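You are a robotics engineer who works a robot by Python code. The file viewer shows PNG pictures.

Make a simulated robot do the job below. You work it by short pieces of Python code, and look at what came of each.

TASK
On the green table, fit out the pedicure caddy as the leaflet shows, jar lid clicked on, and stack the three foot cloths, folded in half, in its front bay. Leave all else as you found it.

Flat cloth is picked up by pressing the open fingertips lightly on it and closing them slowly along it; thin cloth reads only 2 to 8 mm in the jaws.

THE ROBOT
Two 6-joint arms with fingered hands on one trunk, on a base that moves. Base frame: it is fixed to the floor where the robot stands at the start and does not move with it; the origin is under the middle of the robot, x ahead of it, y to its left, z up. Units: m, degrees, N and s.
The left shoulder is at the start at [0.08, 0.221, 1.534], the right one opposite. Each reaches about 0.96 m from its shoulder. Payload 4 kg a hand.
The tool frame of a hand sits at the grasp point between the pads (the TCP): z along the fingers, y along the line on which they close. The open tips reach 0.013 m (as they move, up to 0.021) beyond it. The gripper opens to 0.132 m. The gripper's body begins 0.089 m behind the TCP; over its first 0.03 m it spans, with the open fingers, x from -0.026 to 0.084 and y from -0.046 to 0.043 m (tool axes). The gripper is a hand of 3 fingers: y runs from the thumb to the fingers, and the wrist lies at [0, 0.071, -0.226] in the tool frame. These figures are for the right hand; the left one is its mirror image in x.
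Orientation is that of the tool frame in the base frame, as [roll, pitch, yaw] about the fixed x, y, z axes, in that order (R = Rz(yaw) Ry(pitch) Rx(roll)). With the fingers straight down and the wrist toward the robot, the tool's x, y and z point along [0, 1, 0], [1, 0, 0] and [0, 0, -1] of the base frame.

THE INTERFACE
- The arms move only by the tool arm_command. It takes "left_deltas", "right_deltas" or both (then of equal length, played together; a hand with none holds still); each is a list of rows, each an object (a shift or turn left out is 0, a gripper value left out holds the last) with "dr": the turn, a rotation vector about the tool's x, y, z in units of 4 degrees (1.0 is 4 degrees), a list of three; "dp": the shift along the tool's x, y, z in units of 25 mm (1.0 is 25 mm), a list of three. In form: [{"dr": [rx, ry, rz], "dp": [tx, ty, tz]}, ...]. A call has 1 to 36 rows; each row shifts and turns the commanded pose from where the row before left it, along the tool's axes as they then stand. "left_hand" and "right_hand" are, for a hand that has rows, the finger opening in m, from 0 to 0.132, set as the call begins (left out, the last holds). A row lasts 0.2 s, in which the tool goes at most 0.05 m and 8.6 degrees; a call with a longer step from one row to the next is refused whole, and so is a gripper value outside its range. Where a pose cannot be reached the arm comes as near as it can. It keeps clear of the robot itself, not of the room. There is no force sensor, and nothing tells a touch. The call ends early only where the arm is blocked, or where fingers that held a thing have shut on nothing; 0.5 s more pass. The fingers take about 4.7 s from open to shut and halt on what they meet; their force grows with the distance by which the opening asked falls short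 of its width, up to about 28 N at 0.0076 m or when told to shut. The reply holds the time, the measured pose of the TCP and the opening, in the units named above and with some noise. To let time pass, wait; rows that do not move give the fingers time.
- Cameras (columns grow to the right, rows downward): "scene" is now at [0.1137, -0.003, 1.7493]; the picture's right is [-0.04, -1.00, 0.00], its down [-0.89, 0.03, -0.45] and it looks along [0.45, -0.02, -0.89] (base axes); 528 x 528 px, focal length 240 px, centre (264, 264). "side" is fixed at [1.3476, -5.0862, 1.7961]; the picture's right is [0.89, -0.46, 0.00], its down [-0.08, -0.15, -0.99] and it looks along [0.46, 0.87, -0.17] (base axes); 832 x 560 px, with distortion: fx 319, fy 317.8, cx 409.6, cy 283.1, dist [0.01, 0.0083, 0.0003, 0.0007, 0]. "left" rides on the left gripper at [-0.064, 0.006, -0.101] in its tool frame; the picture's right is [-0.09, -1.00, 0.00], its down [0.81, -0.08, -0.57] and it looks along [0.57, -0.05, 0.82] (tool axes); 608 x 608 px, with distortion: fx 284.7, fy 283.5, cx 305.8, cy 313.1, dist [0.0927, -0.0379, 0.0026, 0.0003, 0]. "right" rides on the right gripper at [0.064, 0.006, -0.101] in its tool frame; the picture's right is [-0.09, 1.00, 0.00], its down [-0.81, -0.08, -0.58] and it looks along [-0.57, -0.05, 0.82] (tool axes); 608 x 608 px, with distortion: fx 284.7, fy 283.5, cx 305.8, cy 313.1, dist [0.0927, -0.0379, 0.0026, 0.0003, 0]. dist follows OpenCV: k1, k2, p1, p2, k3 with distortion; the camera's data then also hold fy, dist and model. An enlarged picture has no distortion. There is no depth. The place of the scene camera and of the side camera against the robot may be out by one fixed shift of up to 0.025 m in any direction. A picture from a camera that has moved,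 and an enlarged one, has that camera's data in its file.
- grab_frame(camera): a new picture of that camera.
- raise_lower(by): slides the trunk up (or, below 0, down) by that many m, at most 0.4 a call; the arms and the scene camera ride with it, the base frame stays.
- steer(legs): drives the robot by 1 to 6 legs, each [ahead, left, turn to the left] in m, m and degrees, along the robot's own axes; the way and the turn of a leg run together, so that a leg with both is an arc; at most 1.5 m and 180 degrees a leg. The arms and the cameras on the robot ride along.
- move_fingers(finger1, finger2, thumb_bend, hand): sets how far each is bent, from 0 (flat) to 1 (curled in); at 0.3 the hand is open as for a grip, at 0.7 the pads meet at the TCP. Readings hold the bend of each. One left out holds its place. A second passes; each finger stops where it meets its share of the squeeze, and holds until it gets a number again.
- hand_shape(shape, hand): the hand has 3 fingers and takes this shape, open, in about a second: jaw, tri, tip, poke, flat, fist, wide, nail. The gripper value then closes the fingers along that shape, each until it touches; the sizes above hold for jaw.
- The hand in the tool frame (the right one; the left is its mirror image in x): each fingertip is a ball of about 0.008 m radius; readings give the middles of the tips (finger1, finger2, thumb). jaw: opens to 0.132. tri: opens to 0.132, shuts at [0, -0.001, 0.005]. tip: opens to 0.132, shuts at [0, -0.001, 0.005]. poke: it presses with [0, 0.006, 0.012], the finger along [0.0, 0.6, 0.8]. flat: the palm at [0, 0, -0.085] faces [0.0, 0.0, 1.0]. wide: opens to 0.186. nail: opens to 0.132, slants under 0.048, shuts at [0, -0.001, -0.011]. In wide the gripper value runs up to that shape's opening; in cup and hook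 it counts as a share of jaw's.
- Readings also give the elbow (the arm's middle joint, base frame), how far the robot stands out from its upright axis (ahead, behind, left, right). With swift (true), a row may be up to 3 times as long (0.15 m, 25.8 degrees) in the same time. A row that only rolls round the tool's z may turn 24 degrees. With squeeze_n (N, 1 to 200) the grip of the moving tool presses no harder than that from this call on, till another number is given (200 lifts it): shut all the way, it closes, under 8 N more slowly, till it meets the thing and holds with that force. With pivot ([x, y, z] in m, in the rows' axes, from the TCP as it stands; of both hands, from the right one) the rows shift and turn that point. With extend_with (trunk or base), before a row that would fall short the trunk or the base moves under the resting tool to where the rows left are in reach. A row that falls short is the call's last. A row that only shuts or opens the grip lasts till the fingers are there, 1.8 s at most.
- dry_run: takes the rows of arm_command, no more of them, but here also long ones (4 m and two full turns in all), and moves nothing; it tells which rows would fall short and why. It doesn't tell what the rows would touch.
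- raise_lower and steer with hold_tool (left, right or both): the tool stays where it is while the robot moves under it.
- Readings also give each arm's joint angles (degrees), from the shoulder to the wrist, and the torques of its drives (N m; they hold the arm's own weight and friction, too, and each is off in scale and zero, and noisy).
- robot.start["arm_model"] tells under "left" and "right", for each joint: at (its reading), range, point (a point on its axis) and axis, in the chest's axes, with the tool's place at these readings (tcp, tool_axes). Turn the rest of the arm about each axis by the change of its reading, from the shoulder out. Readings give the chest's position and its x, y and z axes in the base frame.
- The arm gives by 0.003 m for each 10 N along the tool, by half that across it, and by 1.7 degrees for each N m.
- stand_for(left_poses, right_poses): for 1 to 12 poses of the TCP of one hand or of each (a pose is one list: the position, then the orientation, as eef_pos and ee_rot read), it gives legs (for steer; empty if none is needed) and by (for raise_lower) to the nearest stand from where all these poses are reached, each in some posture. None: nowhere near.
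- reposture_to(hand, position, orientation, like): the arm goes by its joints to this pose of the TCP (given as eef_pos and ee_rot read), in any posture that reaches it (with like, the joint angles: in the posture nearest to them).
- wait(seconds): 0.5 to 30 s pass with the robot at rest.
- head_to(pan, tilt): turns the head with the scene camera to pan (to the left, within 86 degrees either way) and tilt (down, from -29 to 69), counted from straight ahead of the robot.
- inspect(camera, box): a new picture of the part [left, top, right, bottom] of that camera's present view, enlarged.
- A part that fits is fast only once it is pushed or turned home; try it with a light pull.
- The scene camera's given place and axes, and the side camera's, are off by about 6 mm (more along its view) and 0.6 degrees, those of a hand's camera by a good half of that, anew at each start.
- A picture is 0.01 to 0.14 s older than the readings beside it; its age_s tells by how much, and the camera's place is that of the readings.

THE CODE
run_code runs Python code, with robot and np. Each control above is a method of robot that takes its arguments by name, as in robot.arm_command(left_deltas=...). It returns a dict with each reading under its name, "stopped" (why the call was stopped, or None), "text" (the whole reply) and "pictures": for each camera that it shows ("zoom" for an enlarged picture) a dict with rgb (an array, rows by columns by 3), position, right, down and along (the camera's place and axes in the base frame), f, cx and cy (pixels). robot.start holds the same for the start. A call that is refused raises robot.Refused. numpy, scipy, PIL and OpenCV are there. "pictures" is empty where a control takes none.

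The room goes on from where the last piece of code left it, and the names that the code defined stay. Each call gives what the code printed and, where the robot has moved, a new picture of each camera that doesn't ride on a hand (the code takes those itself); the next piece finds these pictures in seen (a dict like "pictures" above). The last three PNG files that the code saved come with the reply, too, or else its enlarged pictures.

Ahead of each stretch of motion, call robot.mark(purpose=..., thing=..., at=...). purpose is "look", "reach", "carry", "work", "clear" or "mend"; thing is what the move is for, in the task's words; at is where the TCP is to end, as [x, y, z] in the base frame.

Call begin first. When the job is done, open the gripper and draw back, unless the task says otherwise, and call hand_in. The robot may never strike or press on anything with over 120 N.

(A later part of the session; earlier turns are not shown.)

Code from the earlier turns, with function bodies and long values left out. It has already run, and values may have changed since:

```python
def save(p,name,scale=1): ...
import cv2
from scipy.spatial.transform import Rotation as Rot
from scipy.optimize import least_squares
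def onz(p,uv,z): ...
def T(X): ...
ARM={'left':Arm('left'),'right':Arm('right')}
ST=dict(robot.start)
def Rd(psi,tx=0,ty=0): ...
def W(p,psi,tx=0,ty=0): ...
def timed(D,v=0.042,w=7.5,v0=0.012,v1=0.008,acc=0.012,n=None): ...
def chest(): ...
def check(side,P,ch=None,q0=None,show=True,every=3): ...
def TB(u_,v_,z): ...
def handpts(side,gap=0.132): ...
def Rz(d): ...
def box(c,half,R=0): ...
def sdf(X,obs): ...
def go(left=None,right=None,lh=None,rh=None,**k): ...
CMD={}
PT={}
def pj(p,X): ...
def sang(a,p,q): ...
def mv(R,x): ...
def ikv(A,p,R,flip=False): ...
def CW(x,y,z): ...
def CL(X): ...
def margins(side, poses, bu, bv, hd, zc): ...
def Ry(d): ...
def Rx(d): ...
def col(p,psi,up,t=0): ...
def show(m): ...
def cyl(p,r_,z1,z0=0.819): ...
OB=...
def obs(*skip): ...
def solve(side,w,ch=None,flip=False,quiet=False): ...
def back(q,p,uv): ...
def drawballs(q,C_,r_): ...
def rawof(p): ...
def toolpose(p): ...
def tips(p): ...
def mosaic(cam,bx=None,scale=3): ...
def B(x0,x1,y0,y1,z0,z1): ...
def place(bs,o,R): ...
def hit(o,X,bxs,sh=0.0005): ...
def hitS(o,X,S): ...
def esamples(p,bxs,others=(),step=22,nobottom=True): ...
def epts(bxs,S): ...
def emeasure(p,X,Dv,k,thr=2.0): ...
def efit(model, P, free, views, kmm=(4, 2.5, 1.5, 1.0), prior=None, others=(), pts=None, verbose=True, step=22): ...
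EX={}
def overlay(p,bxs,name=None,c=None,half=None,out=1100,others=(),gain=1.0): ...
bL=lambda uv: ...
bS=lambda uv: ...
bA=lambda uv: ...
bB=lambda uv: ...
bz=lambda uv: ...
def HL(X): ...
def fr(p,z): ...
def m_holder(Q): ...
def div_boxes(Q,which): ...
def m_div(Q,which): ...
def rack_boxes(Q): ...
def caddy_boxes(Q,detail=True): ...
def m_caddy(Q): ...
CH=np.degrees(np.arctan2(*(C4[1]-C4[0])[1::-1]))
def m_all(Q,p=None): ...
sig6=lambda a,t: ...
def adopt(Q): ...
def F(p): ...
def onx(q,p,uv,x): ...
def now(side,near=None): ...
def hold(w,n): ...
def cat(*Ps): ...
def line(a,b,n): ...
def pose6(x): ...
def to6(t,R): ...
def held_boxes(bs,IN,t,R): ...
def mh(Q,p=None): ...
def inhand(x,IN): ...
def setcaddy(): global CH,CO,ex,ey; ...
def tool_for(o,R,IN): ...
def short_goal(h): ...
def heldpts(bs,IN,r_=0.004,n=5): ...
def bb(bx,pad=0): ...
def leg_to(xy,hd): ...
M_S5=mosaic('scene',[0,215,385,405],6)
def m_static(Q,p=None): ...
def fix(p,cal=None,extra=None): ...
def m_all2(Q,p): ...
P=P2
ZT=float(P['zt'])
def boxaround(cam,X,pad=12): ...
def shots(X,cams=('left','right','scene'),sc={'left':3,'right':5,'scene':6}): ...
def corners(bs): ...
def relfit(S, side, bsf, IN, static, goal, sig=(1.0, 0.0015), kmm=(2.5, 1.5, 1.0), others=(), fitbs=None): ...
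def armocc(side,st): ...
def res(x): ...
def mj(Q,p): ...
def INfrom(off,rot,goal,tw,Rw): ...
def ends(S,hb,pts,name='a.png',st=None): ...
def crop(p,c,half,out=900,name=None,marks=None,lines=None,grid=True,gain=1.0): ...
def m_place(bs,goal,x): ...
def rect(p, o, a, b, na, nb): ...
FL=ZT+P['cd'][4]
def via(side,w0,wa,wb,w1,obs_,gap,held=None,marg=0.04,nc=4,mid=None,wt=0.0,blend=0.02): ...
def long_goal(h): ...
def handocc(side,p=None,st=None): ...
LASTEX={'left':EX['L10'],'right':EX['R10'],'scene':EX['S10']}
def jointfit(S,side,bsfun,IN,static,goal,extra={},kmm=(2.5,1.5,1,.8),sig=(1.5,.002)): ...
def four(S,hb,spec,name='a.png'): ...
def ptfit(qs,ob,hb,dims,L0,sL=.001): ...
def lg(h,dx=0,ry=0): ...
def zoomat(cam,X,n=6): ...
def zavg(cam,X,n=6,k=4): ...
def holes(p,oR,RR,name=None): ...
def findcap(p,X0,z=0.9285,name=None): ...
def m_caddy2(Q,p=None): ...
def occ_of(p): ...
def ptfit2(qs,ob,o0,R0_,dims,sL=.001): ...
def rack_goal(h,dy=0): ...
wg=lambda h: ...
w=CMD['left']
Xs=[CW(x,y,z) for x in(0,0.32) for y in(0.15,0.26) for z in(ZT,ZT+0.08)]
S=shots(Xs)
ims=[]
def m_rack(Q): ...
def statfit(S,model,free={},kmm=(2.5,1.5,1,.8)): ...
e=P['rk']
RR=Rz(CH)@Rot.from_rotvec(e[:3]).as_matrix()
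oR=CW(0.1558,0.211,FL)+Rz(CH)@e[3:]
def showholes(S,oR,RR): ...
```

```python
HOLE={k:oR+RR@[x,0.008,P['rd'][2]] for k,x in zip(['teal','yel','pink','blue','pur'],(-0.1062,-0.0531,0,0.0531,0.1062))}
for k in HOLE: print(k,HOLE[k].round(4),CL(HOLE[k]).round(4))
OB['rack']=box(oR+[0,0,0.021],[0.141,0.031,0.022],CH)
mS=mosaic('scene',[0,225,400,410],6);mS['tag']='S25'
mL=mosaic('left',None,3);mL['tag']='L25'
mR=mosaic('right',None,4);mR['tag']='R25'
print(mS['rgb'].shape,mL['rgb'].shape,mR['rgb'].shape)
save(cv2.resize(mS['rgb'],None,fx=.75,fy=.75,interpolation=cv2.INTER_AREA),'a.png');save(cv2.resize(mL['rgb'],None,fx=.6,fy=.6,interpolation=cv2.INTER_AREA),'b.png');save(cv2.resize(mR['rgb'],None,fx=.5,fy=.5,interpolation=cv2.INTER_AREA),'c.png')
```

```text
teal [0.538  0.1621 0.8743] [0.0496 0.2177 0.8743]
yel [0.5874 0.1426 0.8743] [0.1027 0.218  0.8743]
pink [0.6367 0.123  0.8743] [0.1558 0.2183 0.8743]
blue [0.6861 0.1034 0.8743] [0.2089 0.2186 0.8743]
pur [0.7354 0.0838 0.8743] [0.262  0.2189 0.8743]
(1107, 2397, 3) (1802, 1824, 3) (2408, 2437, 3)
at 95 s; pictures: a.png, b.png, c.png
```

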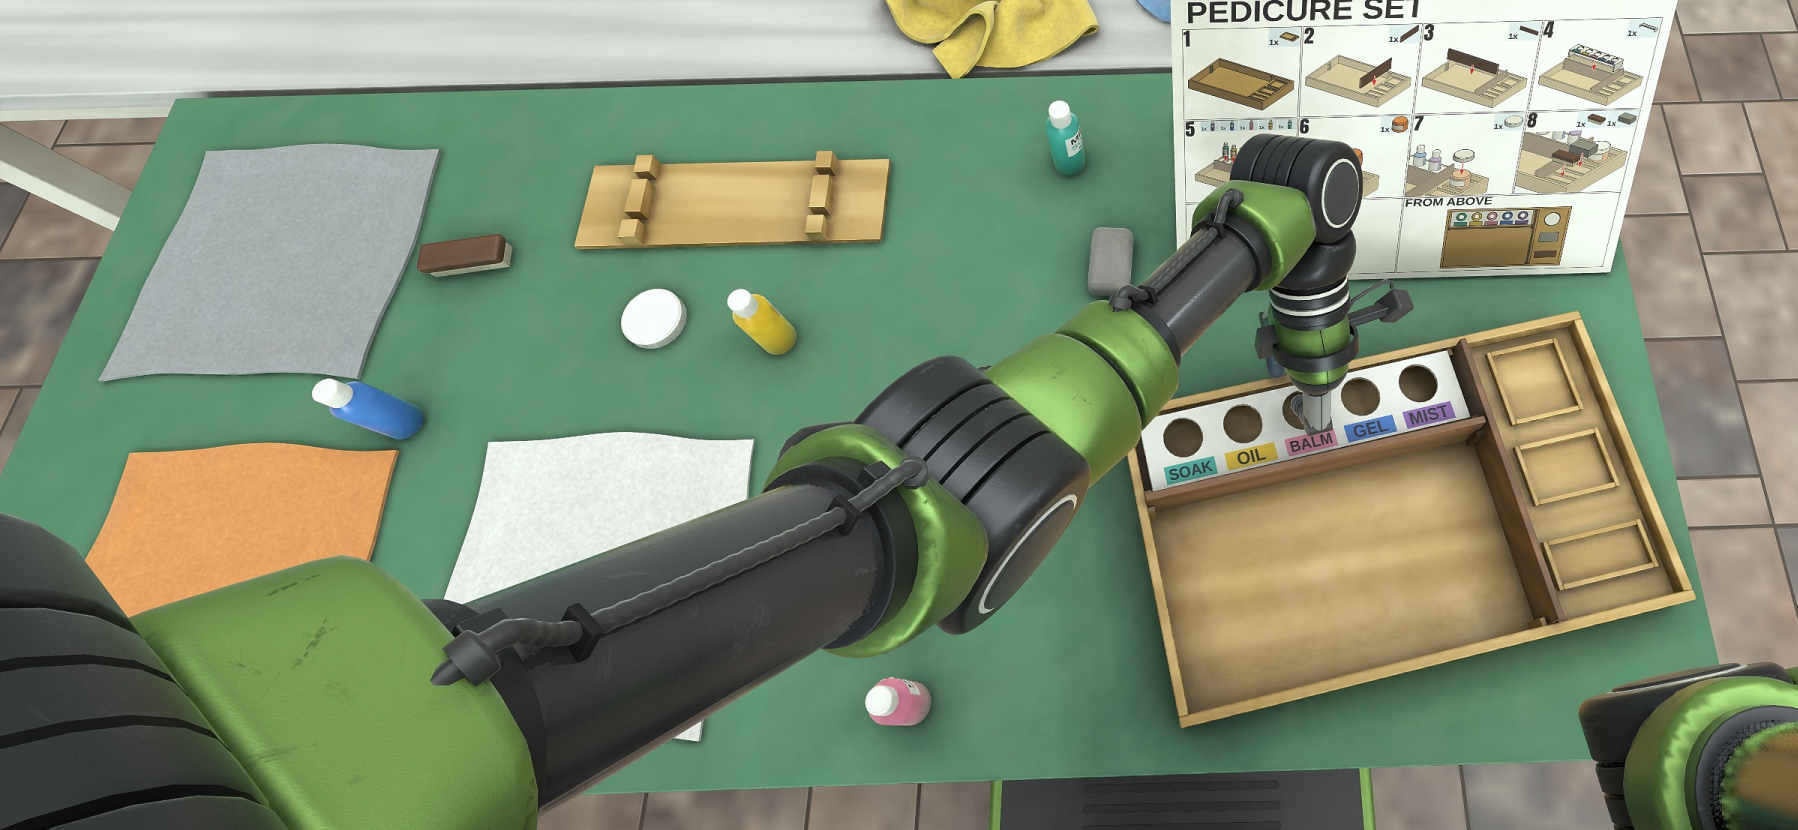

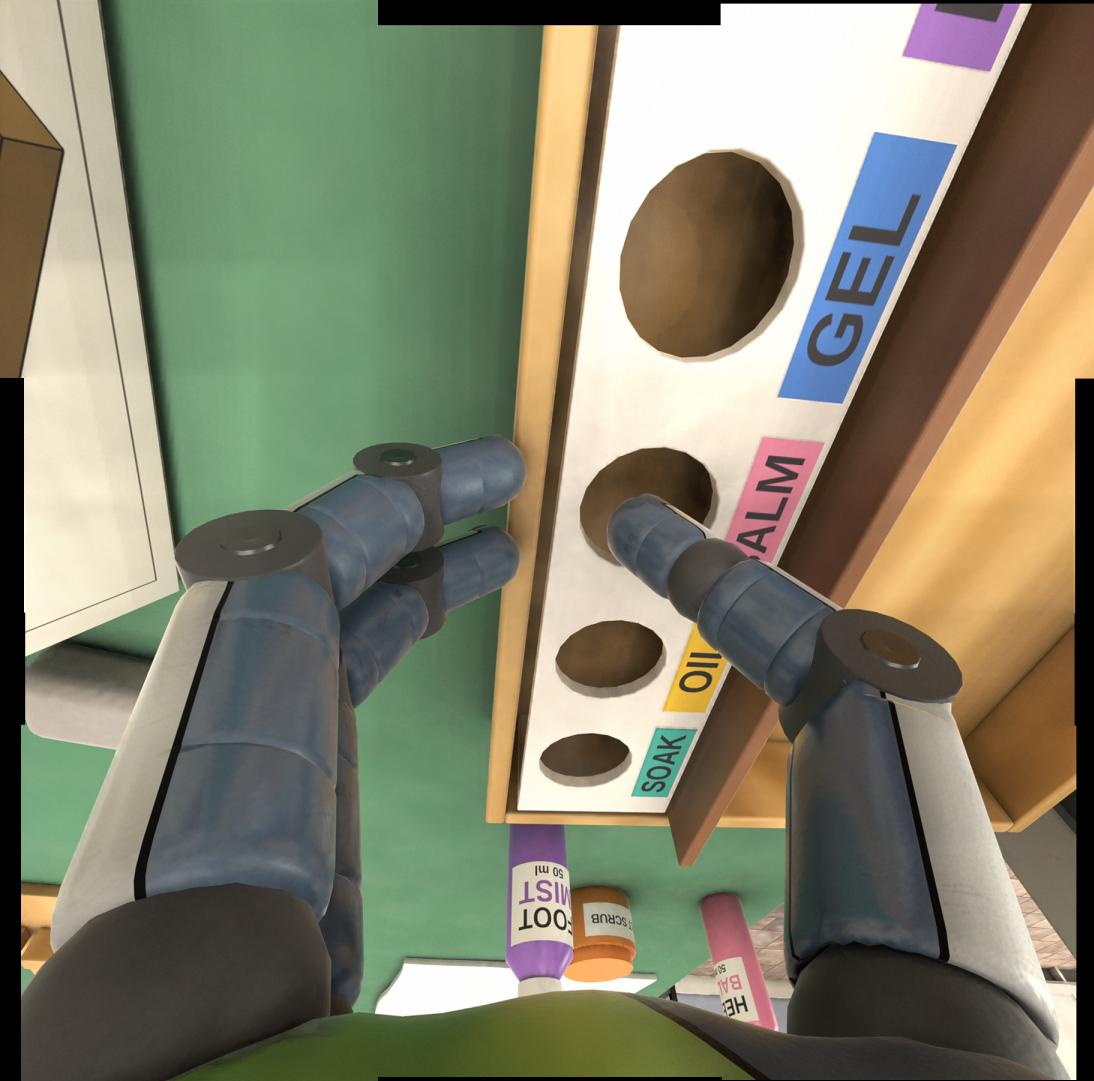

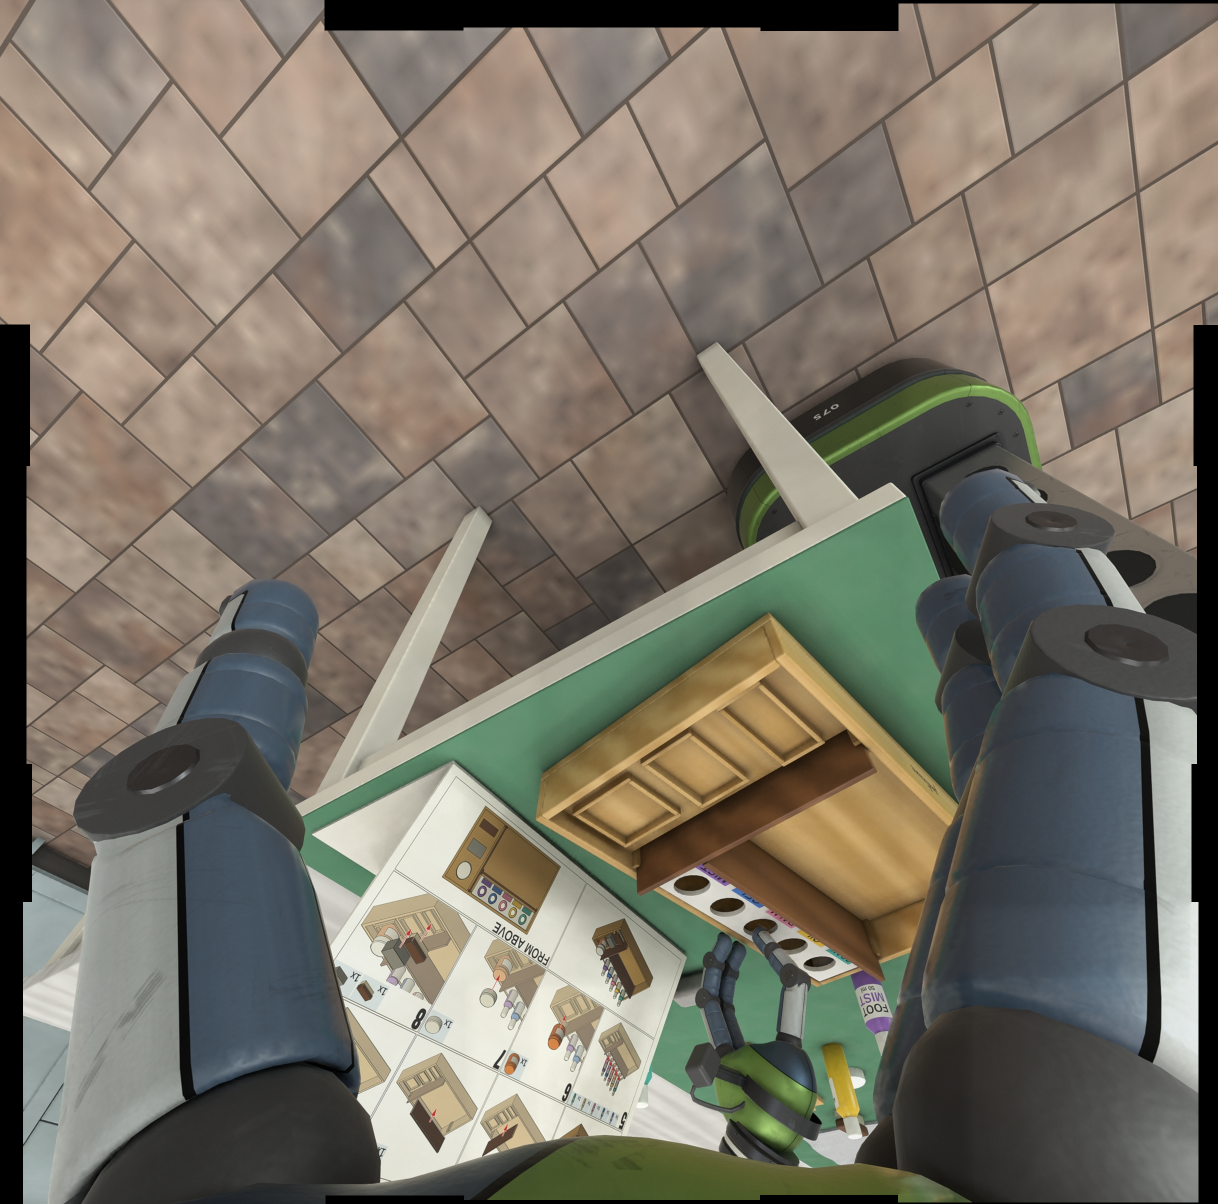

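```python
print(PT)
def frame_of(ax):
    ax=np.array(ax,float)/np.linalg.norm(ax);a=np.cross([0,1.,0],ax);a/=np.linalg.norm(a);return np.array([a,np.cross(ax,a),ax]).T
def revsamples(p,o,ax,prof,rims,n=10):
    """silhouette and rim samples of a body of revolution; prof: list of (z0,r0,z1,r1); rims: list of (z,r,mode)"""
    Fm=frame_of(ax);c=(p['position']-o)@Fm;a0=np.arctan2(c[1],c[0]);d=np.hypot(c[0],c[1]);X=[];D=[]
    for z0,r0,z1,r1 in prof:
        k=(r1-r0)/(z1-z0)
        cs=(r0+k*(c[2]-z0))/d
        if abs(cs)>=1: continue
        for sg in(1,-1):
            a=a0+sg*np.arccos(cs);e=np.array([np.cos(a),np.sin(a),0])
            for t in np.linspace(.1,.9,n if abs(z1-z0)>0.03 else 3):
                X.append(e*(r0+(r1-r0)*t)+[0,0,z0+(z1-z0)*t]);dd=e*k+[0,0,1];D.append(dd/np.linalg.norm(dd))
    for z,r_,mode in rims:
        for da in {'near':np.linspace(-1.2,1.2,9),'far':np.pi+np.linspace(-1.3,1.3,9),'all':np.linspace(0,2*np.pi,18,endpoint=False)}[mode]:
            a=a0+da;X.append([r_*np.cos(a),r_*np.sin(a),z]);D.append([-np.sin(a),np.cos(a),0])
    return np.array(X)@Fm.T+o,np.array(D)@Fm.T
def bprof(b):
    rb,h1,h2,rc,H=b;return [(0,rb,h1,rb),(h2,rc,H,rc)],[(0,rb,'near'),(H,rc,'far'),(h2,rc,'near')]
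def revdraw(p,o,ax,prof,rims,half,out=300,gain=1.0,c=None):
    zm=np.mean([r[0] for r in rims]) 
    q=crop(p,pj(p,o+np.array(ax)*zm if c is None else c),half*p['f']/((o-p['position'])@p['along']),out,gain=gain);im=q['rgb'].copy()
    X,D=revsamples(q,o,ax,prof,rims)
    for a,b in zip(pj(q,X-D*.0007),pj(q,X+D*.0007)): cv2.line(im,tuple((a*16).astype(int).tolist()),tuple((b*16).astype(int).tolist()),(255,0,0),1,cv2.LINE_AA,4)
    return im
BD=np.array([.015,.078,.09,.009,.106]);UP=np.array([0,0,1.])
BP={k:np.r_[PT[k][:2],ZT] for k in('teal','yel','pur','pink')}
BP['blue']=np.r_[onz(F(mS),np.array([327/.75,391/.75]),ZT+.106)[:2],ZT];print(BP['blue'],T(BP['blue']))
vw=[('pur',mL),('pur',mR),('pur',M_S5),('pink',mL),('pink',mS),('teal',mS),('yel',mR),('yel',mS),('blue',mS)]
ims=[revdraw(F(m),BP[k],UP,*bprof(BD),0.065,450) for k,m in vw]
save(np.vstack([np.hstack(ims[i:i+3]) for i in(0,3,6)]),'a.png')
```

```text
{'rSF': array([0.4965, 0.5227, 0.8645]), 'rSB': array([0.5487, 0.4899, 0.8645]), 'rMB': array([0.398 , 0.2519, 0.865 ]), 'rMF': array([0.3457, 0.2844, 0.8644]), 'cBL': array([0.508 , 0.2121, 0.8719]), 'cFL': array([ 0.415 , -0.0226,  0.8721]), 'hF': array([0.4074, 0.5004, 0.8283]), 'hB': array([0.4556, 0.5758, 0.8281]), 'w1': array([0.2233, 0.3882, 0.8262]), 'leafBL': array([0.6252, 0.2973, 0.8265]), 'pur': array([0.4271, 0.2117, 0.9275]), 'yel': array([0.2827, 0.4661, 0.9275]), 'pink': array([0.2391, 0.1183, 0.9282]), 'gel1': array([0.3753, 0.3361, 0.848 ]), 'gel2': array([0.3617, 0.3444, 0.848 ]), 'oil1': array([0.4375, 0.4317, 0.848 ]), 'oil2': array([0.4253, 0.4396, 0.848 ]), 'soak1': array([0.4936, 0.5183, 0.848 ]), 'soak2': array([0.4816, 0.528 , 0.848 ]), 'leafI': array([0.6352, 0.2956, 0.8315]), 'teal': array([0.6088, 0.4718, 0.9282]), 'hBL': array([0.2061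, 0.7395, 0.8295]), 'lf': array([0.4162, 0.5191, 0.8902]), 'lid': array([0.191 , 0.5485, 0.8294]), 'mFB': array([0.3838, 0.5893, 0.8481]), 'mFF': array([0.3661, 0.5588, 0.8385]), 'mNB': array([0.3973, 0.5812, 0.8469]), 'mNF': array([0.3804, 0.5503, 0.8392]), 'sb': array([0.4169, 0.5764, 0.8904])}
[-0.0313  0.5842  0.8222] [0.3011 1.1629]
at 95 s; pictures: a.png
```

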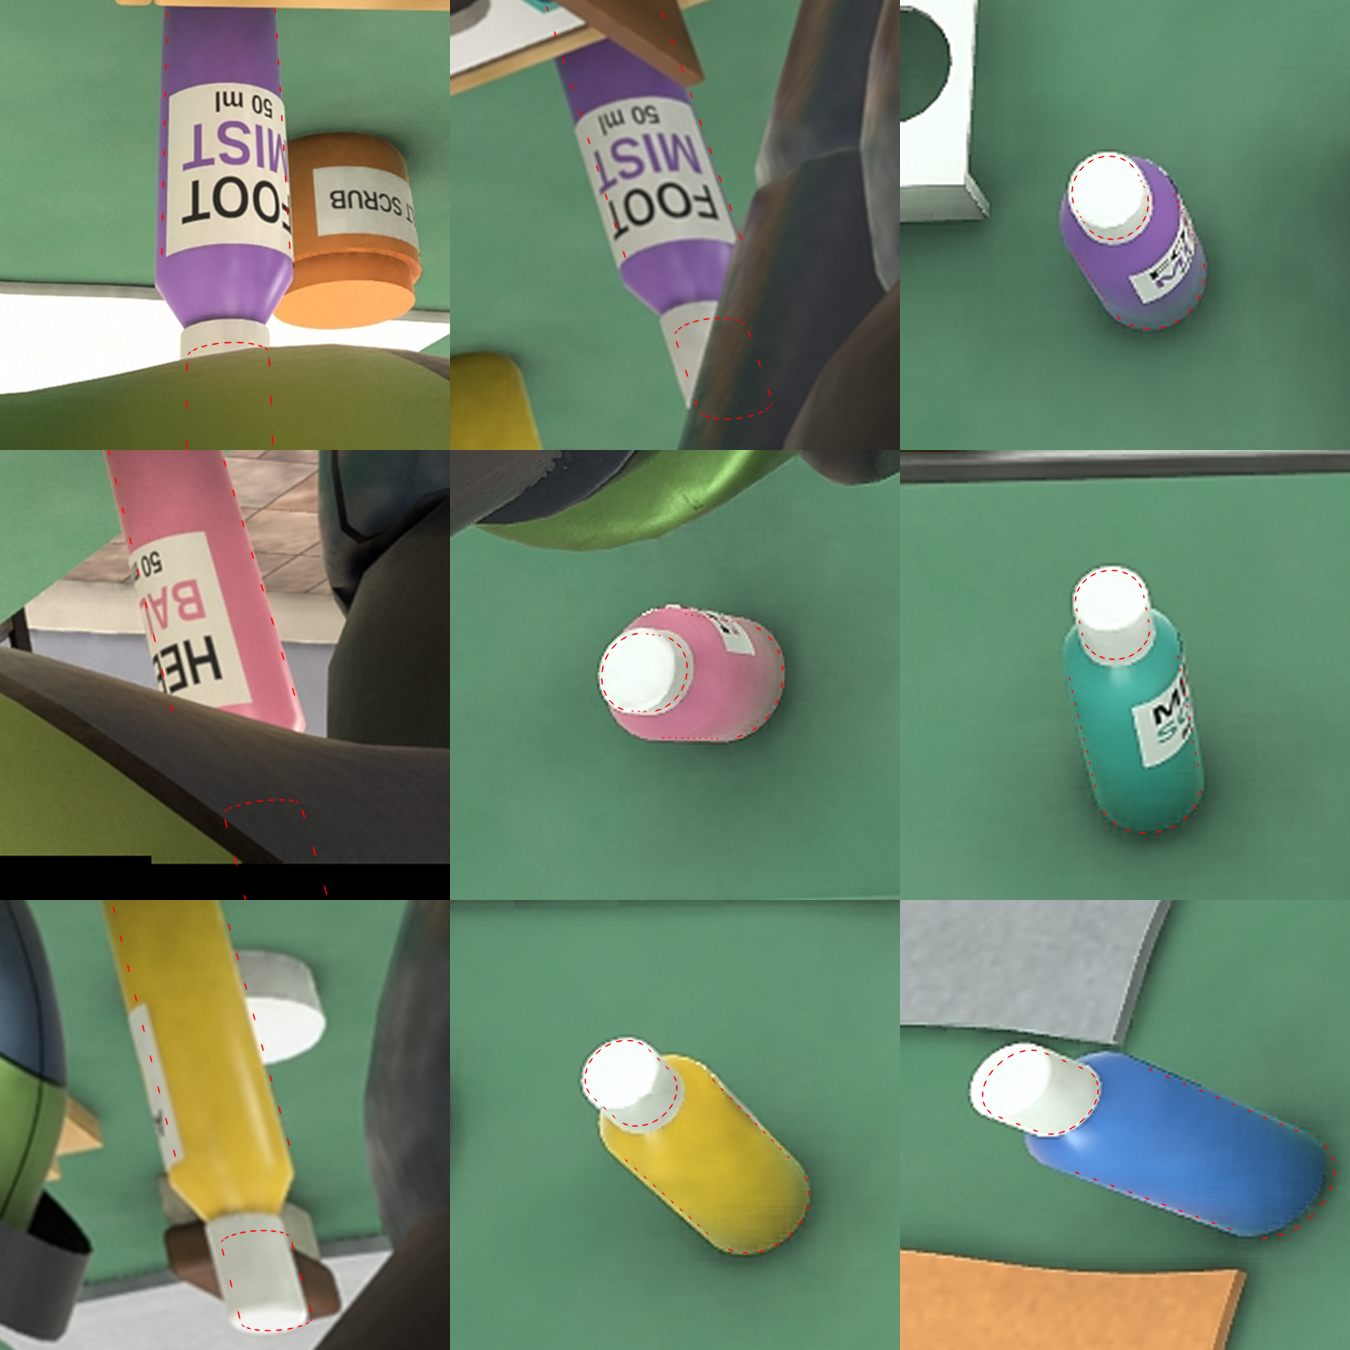

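```python
def revfit(x0,items,prior=None,kmm=(2.5,1.5,1.0,0.8),verbose=True):
    """items: list of (view, fn(x)->(o,ax,prof,rims))"""
    x=np.array(x0,float);vs=[]
    for m,fn in items:
        if 'lg' not in m:m['lg']=(np.log(m['rgb'].astype(np.float32)+25)*100)
        vs.append(F(m))
    for km in kmm:
        M=[]
        for p,(m,fn) in zip(vs,items):
            X,D=revsamples(p,*fn(x));dep=np.median((X-p['position'])@p['along']);k=max(2.0,min(25,km*1e-3*p['f']/dep))
            mm,n,ok,w=emeasure(p,X,D,k);sig=np.hypot(0.35,0.00025*p['f']/dep);M.append((ok,mm[ok],n[ok],w[ok]/sig,dep/p['f']*1e3))
        def res(x,parts=False):
            out=[]
            for p,(m,fn),(ok,mm,n,w,sc) in zip(vs,items,M):
                X=revsamples(p,*fn(x))[0]
                out.append(((pj(p,X[ok])-mm)*n).sum(1)*(sc if parts else w) if len(X)==len(ok) else np.zeros(ok.sum()))
            if parts:return out
            e=np.concatenate(out);c=max(1.0,km*.8);e=np.sign(e)*c*np.sqrt(np.log1p((e/c)**2))*.5
            return e if prior is None else np.r_[e,(x-x0)/prior]
        s=least_squares(res,x,x_scale='jac',max_nfev=12,diff_step=None);x=s.x
    if verbose:print([(len(e),round(float(np.median(np.abs(e))),2)) for e in res(x,True) if len(e)],'sd',(np.sqrt(np.diag(np.linalg.pinv(s.jac.T@s.jac)))*1e3).round(2))
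    return x
names=['teal','yel','pink','blue','pur']
BP['blue'][:2]+=[-.001,.001]
x0=np.r_[.0156,.078,.087,.0098,.106,np.concatenate([BP[k][:2] for k in names])]
def bfn(k): 
    i=names.index(k);return lambda x:(np.r_[x[5+2*i:7+2*i],ZT],UP,*bprof(x[:5]))
vw2=vw+[('teal',M_S5),('yel',M_S5),('pink',M_S5)]
x=revfit(x0,[(m,bfn(k)) for k,m in vw2],prior=np.r_[.002,.0001,.003,.002,.003,[.005]*10])
BD=x[:5];print(BD.round(4))
for i,k in enumerate(names):BP[k]=np.r_[x[5+2*i:7+2*i],ZT];print(k,BP[k].round(4),T(BP[k]).round(3))
ims=[revdraw(F(m),BP[k],UP,*bprof(BD),0.065,450) for k,m in vw]
save(np.vstack([np.hstack(ims[i:i+3]) for i in(0,3,6)]),'a.png')
```

```text
[(31, 0.33), (29, 0.55), (53, 0.24), (29, 0.19), (53, 0.25), (53, 0.2), (39, 0.7), (53, 0.2), (50, 0.2), (53, 0.18), (50, 0.3), (53, 0.2)] sd [0.05 0.1  0.13 0.08 0.3  0.13 0.2  0.11 0.21 0.12 0.1  0.21 0.27 0.13 0.16]
[0.0161 0.078  0.0861 0.0098 0.1006]
teal [0.6097 0.4736 0.8222] [0.57  0.571]
yel [0.282  0.4677 0.8222] [0.381 0.838]
pink [0.2385 0.1191 0.8222] [0.068 0.678]
blue [-0.0341  0.5881  0.8222] [0.303 1.167]
pur [0.4271 0.2123 0.8222] [0.251 0.575]
at 95 s; pictures: a.png
```

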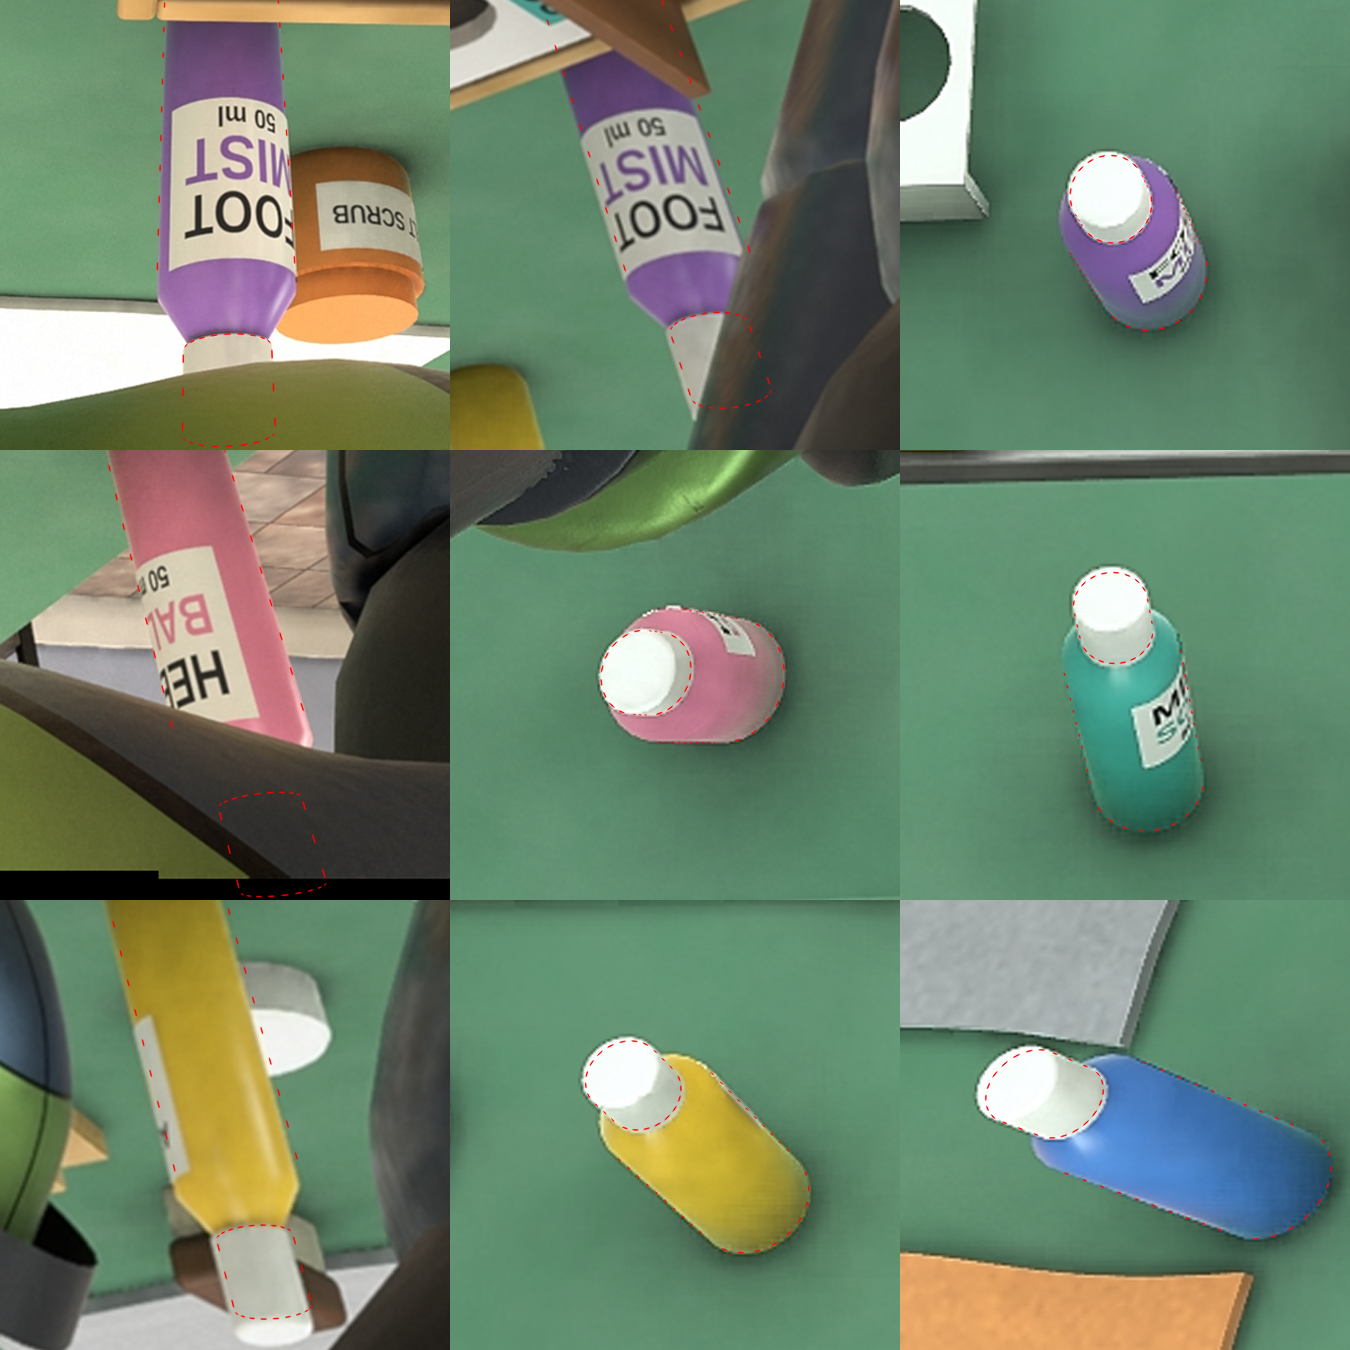

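```python
BD=np.array([.0157,.078,.0861,.0098,.1045])
JP=np.r_[TB(.16,.705,ZT)];LP=np.r_[PT['lid'][:2],ZT];PUP=TB(.44,.52,ZT);BRP=TB(.49,1.2,ZT)
pk={k:CW(P[k][0],P[k][1],ZT+.032) for k in('pk1','pk2','pk3')}
def psimap(side,p,dz=(0,),ch=None,tilt=(0,0)):
    c,C=ch or chest();ps=np.arange(-180,180,6);m=np.full(len(ps),99.)
    for d in dz:
        for i,a in enumerate(ps): m[i]=min(m[i],ikv(ARM[side],(C.T@(p+[0,0,d]-c))[None],C.T@Rd(a,*tilt))[1].min())
    return ''.join('.' if x<2 else str(min(9,int(x/3))) for x in m)
hdr=''.join('%-5d'%a for a in range(-180,180,30))
for side in('left','right'):
    print(side.ljust(12),hdr)
    for k in names: print(k.ljust(12),psimap(side,BP[k]+[0,0,.072],(0,.07)))
    for k in names: print(('H'+k).ljust(12),psimap(side,HOLE[k]+[0,0,.028],(0,.07)))
    for k,p in(('jar',JP+[0,0,.03]),('lid',LP+[0,0,.015]),('pum',PUP+[0,0,.015]),('brush',BRP+[0,0,.02])): print(k.ljust(12),psimap(side,p,(0,.06)))
    for k in pk: print(k.ljust(12),psimap(side,pk[k]+[0,0,.025],(0,.06)))
```

```text
left         -180 -150 -120 -90  -60  -30  0    30   60   90   120  150  
teal         3456641..256654321........................................12
yel          899999999963...358999999998754321.....................123456
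pink         5544432.....034445544332110.........................01223344
blue         .........123456763...367654321..............................
pur          99852..36999999999765321.......................0134568999999
Hteal        52..147999999998654320......................0124567999999997
Hyel         2..036999999998765321......................12345679999999985
Hpink        0..2589999999987643210....................123456899999999863
Hblue        ..136999999999876543210................012345678999999999752
Hpur         ..2579999998754310..........................1235678999999631
jar          99999888872.588888999999876543210.................1123456789
lid          123456789999851..36999998764321.............................
pum          99974..14799999998764321.........................12356789999
brush        ............................................................
pk1          ............................................................
pk2          ............................................................
pk3          0......................................................11..1
right        -180 -150 -120 -90  -60  -30  0    30   60   90   120  150  
teal         ............................................................
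yel          ............................................................
pink         ...1123555555555666663...2589999999987654321................
blue         ............................................................
pur          234567999999999741..2579999999987653210....................1
Hteal        346789999999863..036999999998754321.......................12
Hyel         56799999999852..25899999999765321........................123
Hpink        789999999963..047999999998654310.......................12345
Hblue        99999999741..36999999998764321.......................0134568
Hpur         999999852..25899999999765321........................12356789
jar          .....0234567999999851..269999998765421......................
lid          ............................................................
pum          ....1234556773..15776543210.................................
brush        ............................................................
pk1          999851..2699999999997654310....................1234568999999
pk2          99840.1589999999998654321.....................12345789999999
pk3          951.2699999999997654321.....................1234568999999999
at 95 s; pictures: none, as the robot has not moved
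```

```python
for k in names: OB[k]=cyl(BP[k],.016,ZT+.105)
GH=0.070
def bgrasp(base,psi,tx=0,ty=0,yo=.0015):
    R=Rd(psi,tx,ty);return W(base+[0,0,GH]-R@[0,yo,.0045],psi,tx,ty)
up=lambda w,d:w+[0,0,d,0,0,0]
w0=CMD['left'].copy();g=bgrasp(BP['teal'],-111)
D=via('left',w0,up(w0,.035),up(g,.06),g,obs('teal'),0.06,marg=.04)
PL=timed(D,w=8.2);Qs=check('left',PL)
```

```text
q [ -39.   22.   56.   33. -105.   53.] margin [ 68.  88.  36. 131.  10. 119.]
q [ -15.   22.   62.  -23.  -50. -143.] margin [ 92.  88.  47. 141.  65.  29.]
clear [0.026 0.04  0.04  0.04  0.043 0.044 0.04  0.04  0.041 0.041 0.04  0.04  0.041 0.046 0.054 0.057] max tilt 13 len 0.36
0 [ 0.644  0.144  0.884 69.457 -1.903  2.128] [-39.  25.  44.  32. -98.  49.] elbow [0.38 0.13 1.26] 
3 [ 0.649  0.163  0.929 59.231 -1.362 -1.47 ] [ -38.   22.   57.   28. -109.   42.] elbow [0.37 0.12 1.25] 
6 [ 0.646  0.207  0.927 36.398 -1.22  -7.999] [ -35.   22.   58.   14. -112.   14.] elbow [0.36 0.13 1.25] 
9 [  0.63    0.243   0.92   12.761  -3.835 -10.919] [ -32.   21.   59.   -1. -110.  -14.] elbow [0.35 0.14 1.25] 
12 [  0.61    0.277   0.924 -11.084  -8.236  -9.605] [ -29.   20.   61.  -14. -107.  -42.] elbow [0.35 0.14 1.25] 
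15 [  0.591   0.315   0.938 -34.88  -11.551  -5.248] [ -26.   19.   64.  -24. -101.  -69.] elbow [0.34 0.15 1.25] 
18 [  0.583   0.362   0.949 -58.723 -11.236  -0.939] [-23.  20.  66. -30. -89. -93.] elbow [0.34 0.16 1.25] 
21 [  0.592   0.413   0.952 -82.321  -7.467   0.677] [ -20.   21.   65.  -30.  -72. -114.] elbow [0.33 0.17 1.25] 
24 [   0.607    0.462    0.955 -104.963   -1.865    0.235] [ -16.   22.   62.  -25.  -54. -136.] elbow [0.33 0.18 1.25] 
27 [   0.61     0.475    0.908 -111.       0.       0.   ] [ -15.   25.   48.  -27.  -40. -137.] elbow [0.35 0.2  1.27] 
28 [   0.61     0.475    0.897 -111.       0.       0.   ] [ -15.   27.   44.  -29.  -38. -135.] elbow [0.35 0.2  1.27] 
left rows 28 worst margin(deg,row,joint) (np.float64(3.0), 6, 4) err 0.0000 max dq 9.5 min elbow z 1.25
at 95 s; pictures: none, as the robot has not moved
```

```python
def clr(side,PL,gap,held=None,skip=()):
    D=np.vstack([np.linspace(a,b,4)[:-1] for a,b in zip(PL[:-1],PL[1:])]+[PL[-1:]]);H=handpts(side,gap)
    out={}
    for nm,HH in(('hand',H),('held',held)):
        if HH is None: continue
        X=np.array([HH[:,:3]@Rd(*w[3:]).T+w[:3] for w in D])
        for k,b in OB.items():
            if k in skip: continue
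            d=(sdf(X,[b])-HH[:,3]).min(1)
            if d.min()<.035: out[nm+':'+k]=(round(float(d.min()),3),int(d.argmin()//3))
    print('clear',out)
OB['teal']=cyl(BP['teal'],.016,ZT+.105)
D=via('left',w0,up(w0,.035),up(g,.07),g,obs(),0.06,marg=.04)
PL=timed(D,w=8.2);Qs=check('left',PL,every=4);clr('left',PL,.06)
H=handpts('left',.06)
for i in range(len(PL)-8,len(PL)):
    X=H[:,:3]@Rd(*PL[i,3:]).T+PL[i,:3];d=np.hypot(np.maximum(0,np.linalg.norm(X[:,:2]-BP['teal'][:2],axis=1)-.016),np.maximum(0,X[:,2]-ZT-.105))-H[:,3];print(i,d.min().round(3))
```

```text
q [ -39.   22.   56.   33. -105.   53.] margin [ 68.  88.  36. 131.  10. 119.]
q [ -15.   22.   64.  -22.  -52. -144.] margin [ 92.  88.  51. 142.  63.  28.]
clear [0.026 0.04  0.041 0.041 0.046 0.044 0.041 0.04  0.041 0.041 0.04  0.04  0.041 0.044 0.048 0.044] max tilt 12 len 0.38
0 [ 0.644  0.144  0.884 69.457 -1.903  2.128] [-39.  25.  44.  32. -98.  49.] elbow [0.38 0.13 1.26] 
4 [ 0.65   0.178  0.931 51.445 -0.993 -4.21 ] [ -37.   22.   58.   24. -111.   33.] elbow [0.37 0.13 1.25] 
8 [  0.639   0.232   0.925  20.14   -2.161 -10.951] [ -34.   21.   60.    4. -111.   -5.] elbow [0.36 0.13 1.25] 
12 [  0.612   0.281   0.932 -11.998  -7.429  -9.777] [ -29.   20.   63.  -15. -108.  -43.] elbow [0.34 0.14 1.25] 
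16 [  0.589   0.339   0.96  -44.021 -10.927  -3.62 ] [-25.  19.  68. -28. -99. -79.] elbow [0.34 0.15 1.25] 
20 [  0.599   0.413   0.988 -75.895  -7.236  -0.388] [ -20.   21.   70.  -31.  -80. -110.] elbow [0.34 0.17 1.25] 
24 [   0.612    0.471    0.976 -106.829   -0.618   -0.109] [ -16.   22.   65.  -24.  -55. -139.] elbow [0.33 0.18 1.25] 
28 [   0.61     0.475    0.897 -111.       0.       0.   ] [ -15.   27.   44.  -29.  -38. -135.] elbow [0.35 0.2  1.27] 
left rows 28 worst margin(deg,row,joint) (np.float64(3.0), 6, 4) err 0.0000 max dq 9.5 min elbow z 1.25
clear {'hand:caddy': (-0.0, 0), 'hand:long': (0.017, 0), 'hand:rack': (-0.003, 0), 'hand:teal': (0.005, 28)}
21 0.046
22 0.048
23 0.045
24 0.039
25 0.02
26 0.013
27 0.012
28 0.01
at 95 s; pictures: none, as the robot has not moved
```

```python
robot.mark(purpose='reach',thing='SOAK bottle (teal)',at=[float(x) for x in g[:3]])
# first rows with the fingers as they are (clear of the rack), then open on the way
r=go(left=PL,lh=0.06)
print(now('left')-g)
z=mosaic('left',None,2);z['tag']='x';pz=F(z)
im=revdraw(pz,BP['teal'],UP,*bprof(BD),0.08,900);save(im,'a.png')
```

```text
t 101.4 stopped None
left at [   0.6107    0.476     0.8968 -111.2       0.0723    0.1865] err [ 0.5  1.   0.1 -0.2  0.1  0.2] gap 0.0594 q [-15.3, 25.6, 0.0, 46.4, -28.4, -38.7, -135.5]
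[ 0.0011  0.0006 -0.0001 -0.2258 -0.0056  0.1659]
at 101 s; pictures: scene, side, a.png
```

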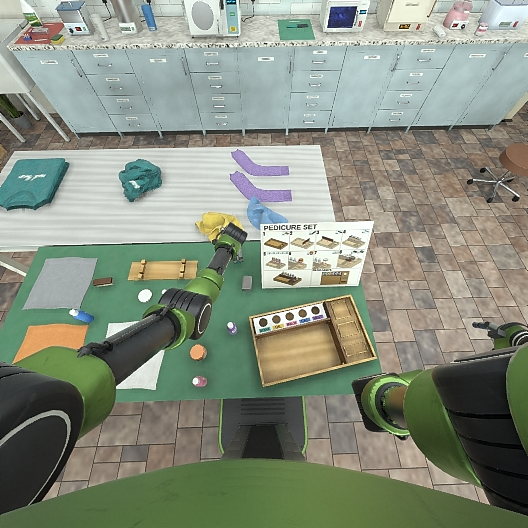

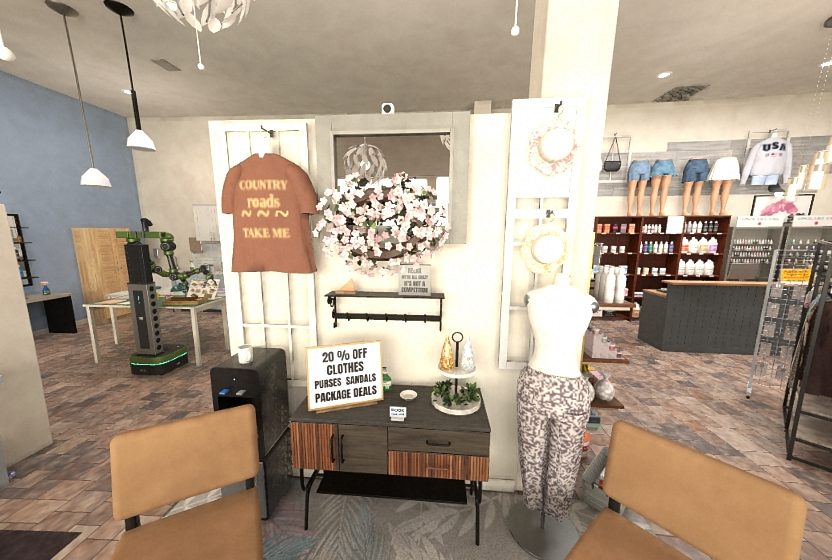

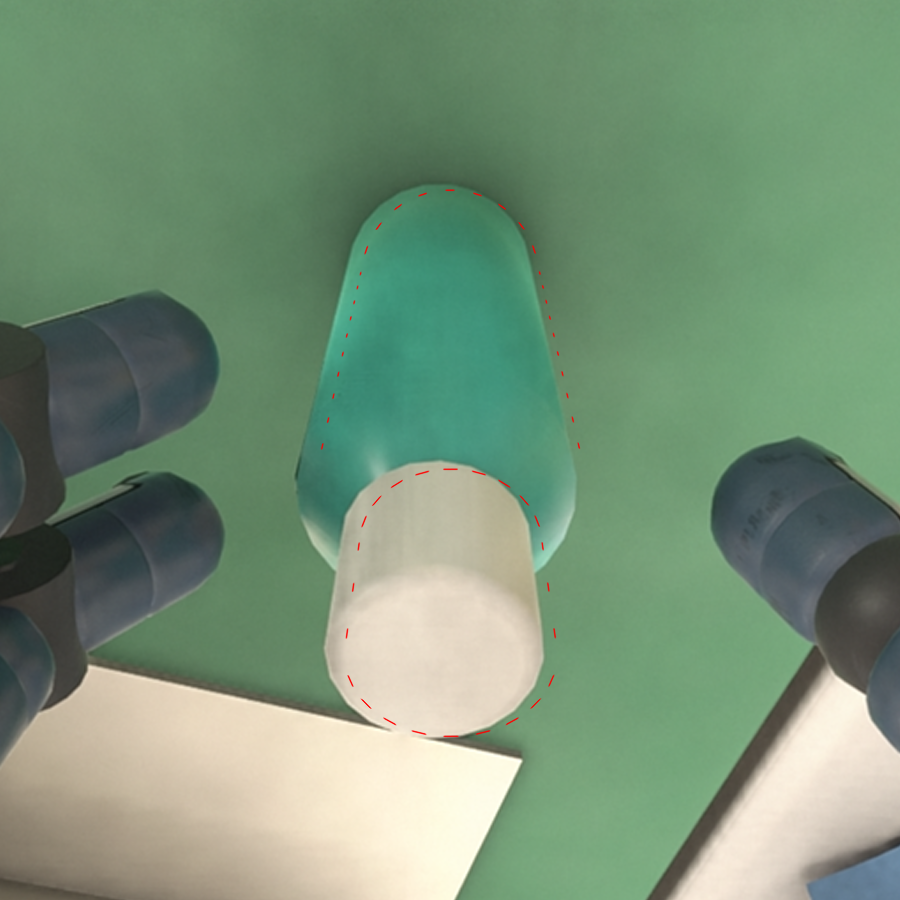

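```python
z['tag']='L26';LASTEX['left']=np.zeros(6)
x0=np.r_[BD,BP['teal'][:2]]
x=revfit(x0,[(z,lambda x:(np.r_[x[5:7],ZT],UP,*bprof(x[:5])))],prior=np.r_[.001,.0001,.002,.001,.002,.003,.003],kmm=(3,2,1,.6,.5))
print(x.round(4))
t,R=toolpose(z);print('bottle in tool',(R.T@(np.r_[x[5:7],ZT+GH]-t)*1e3).round(1))
save(revdraw(F(z),np.r_[x[5:7],ZT],UP,*bprof(x[:5]),0.07,900),'a.png')
mS2=mosaic('scene',[100,300,400,410],6);mS2['tag']='S25'
save(mS2,'b.png')
```

```text
[(53, 0.09)] sd [0.22 0.1  0.89 0.2  0.66 0.45 0.17]
[0.0161 0.078  0.0858 0.01   0.1047 0.6088 0.472 ]
bottle in tool [-1.1  4.2  4.4]
at 101 s; pictures: a.png, b.png
```

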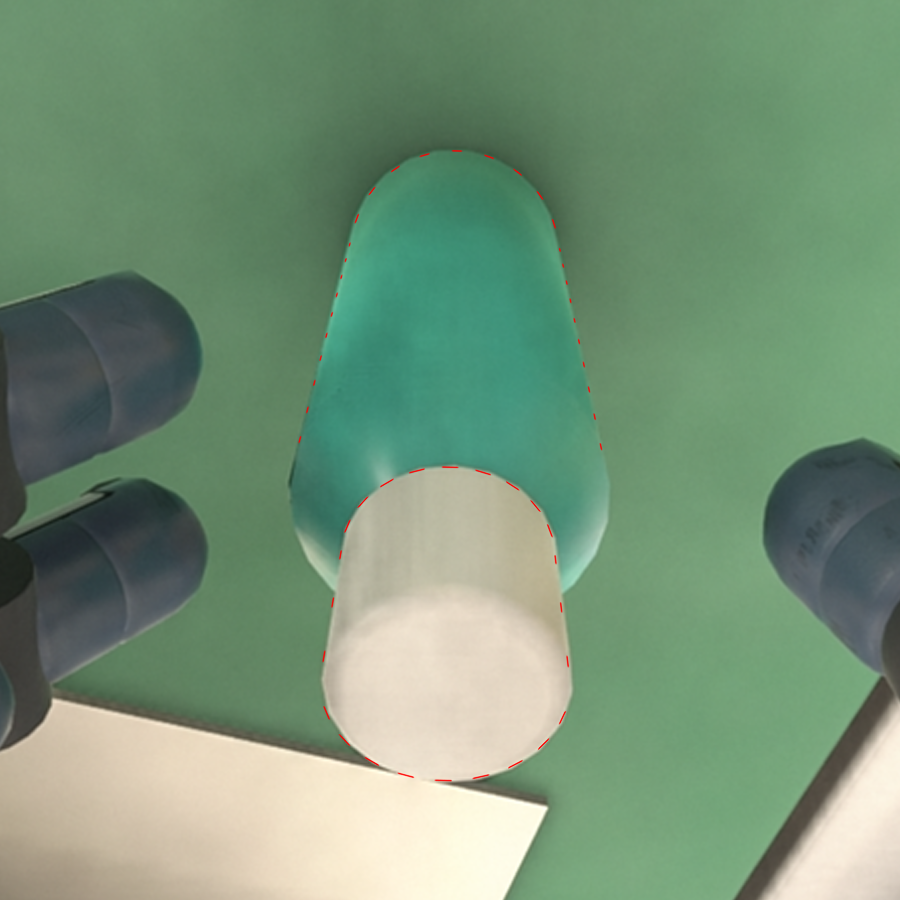

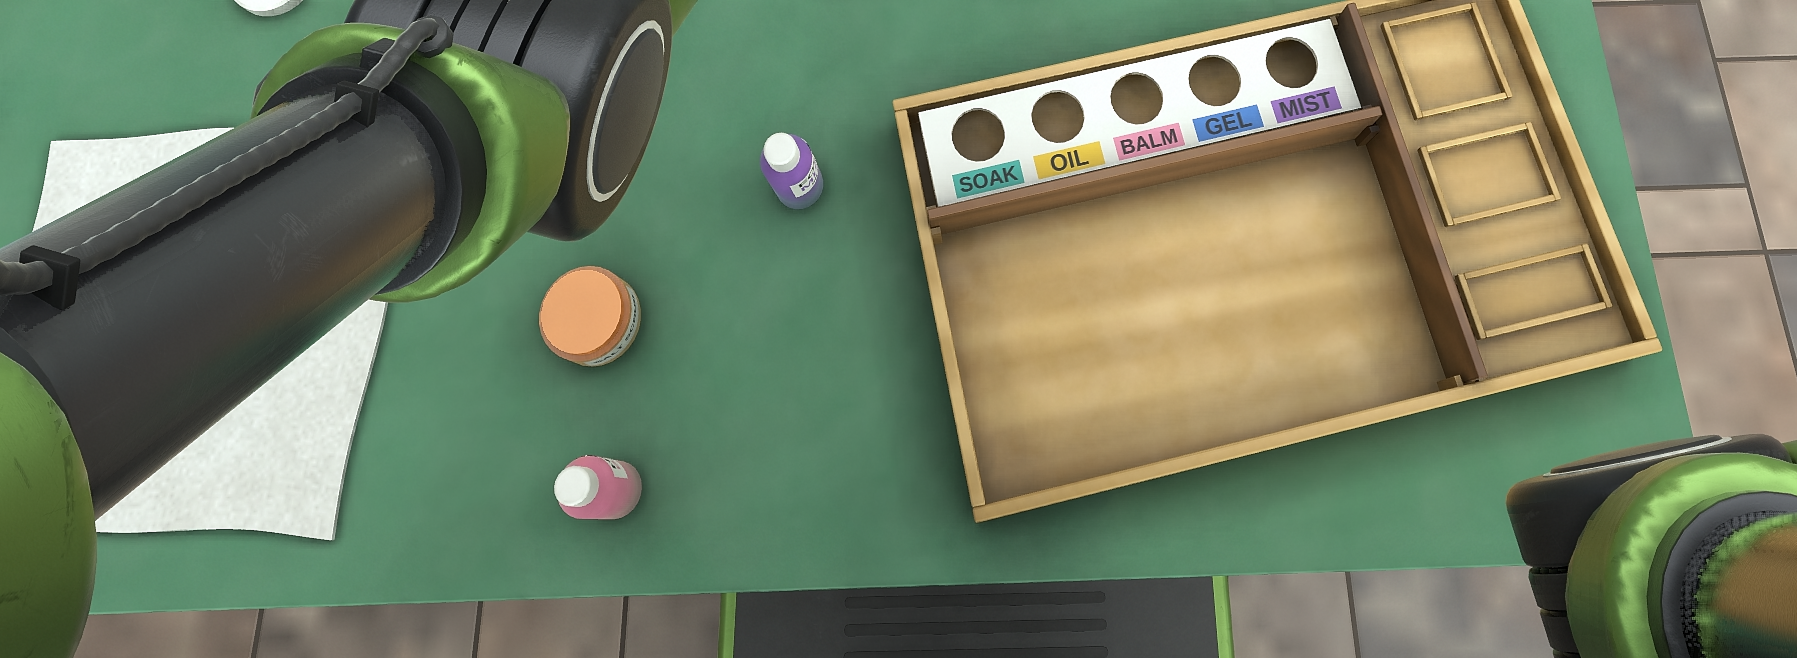

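```python
BD=np.array([.016,.078,.086,.010,.1047]);BP['teal'][:2]=x[5:7]
def nudge(side,target,n=2):
    """rows from the commanded pose so that the measured pose comes to target"""
    w0=CMD[side].copy();d=target-now(side);d[3]=(d[3]+180)%360-180;return line(w0,w0+d,n)
g=bgrasp(BP['teal'],-111)
PL=nudge('left',g);PL=cat(PL,hold(PL[-1],5))
r=go(left=PL,lh=0.0,squeeze_n=12)
print(ST['left_fingertips'])
def inbottle(views,o0,ax0=UP,sp=.004,sa=.06,kmm=(3,2,1,.6),verbose=True):
    Fm=frame_of(ax0);c0=o0+ax0*GH
    def pose(x):
        ax=ax0+Fm[:,0]*x[3]+Fm[:,1]*x[4];ax/=np.linalg.norm(ax);return c0+x[:3]-ax*GH,ax
    x=revfit(np.zeros(5),[(m,lambda x:(*pose(x),*bprof(BD))) for m in views],prior=np.r_[sp,sp,sp,sa,sa],kmm=kmm,verbose=verbose)
    return pose(x)
z=mosaic('left',[120,120,500,540],3);z['tag']='x'
o,ax=inbottle([z],BP['teal']);t,R=toolpose(z)
print('base',(o-BP['teal']).round(4),'axis in tool',(R.T@ax).round(4),'grip pt',(R.T@(o+ax*GH-t)*1e3).round(1))
save(revdraw(F(z),o,ax,*bprof(BD),0.07,900),'a.png')
```

```text
t 103.4 stopped None
left at [   0.609     0.473     0.8968 -111.2002   -0.1656   -0.1503] err [ 0.8  0.1 -0.  -0.4 -0.2  0. ] gap 0.0246 q [-15.2, 24.8, 0.0, 47.7, -27.5, -39.1, -136.2]
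[[-0.0117, 0.019, 0.0062], [0.0121, 0.0181, 0.0056], [-0.0006, -0.0216, 0.004]]
[(50, 0.04)] sd [0.34 0.12 0.58 4.93 2.95]
base [-0.      0.0002  0.0007] axis in tool [ 0.0004 -0.0034 -1.    ] grip pt [-1.   0.1  3.8]
at 103 s; pictures: scene, side, a.png
```

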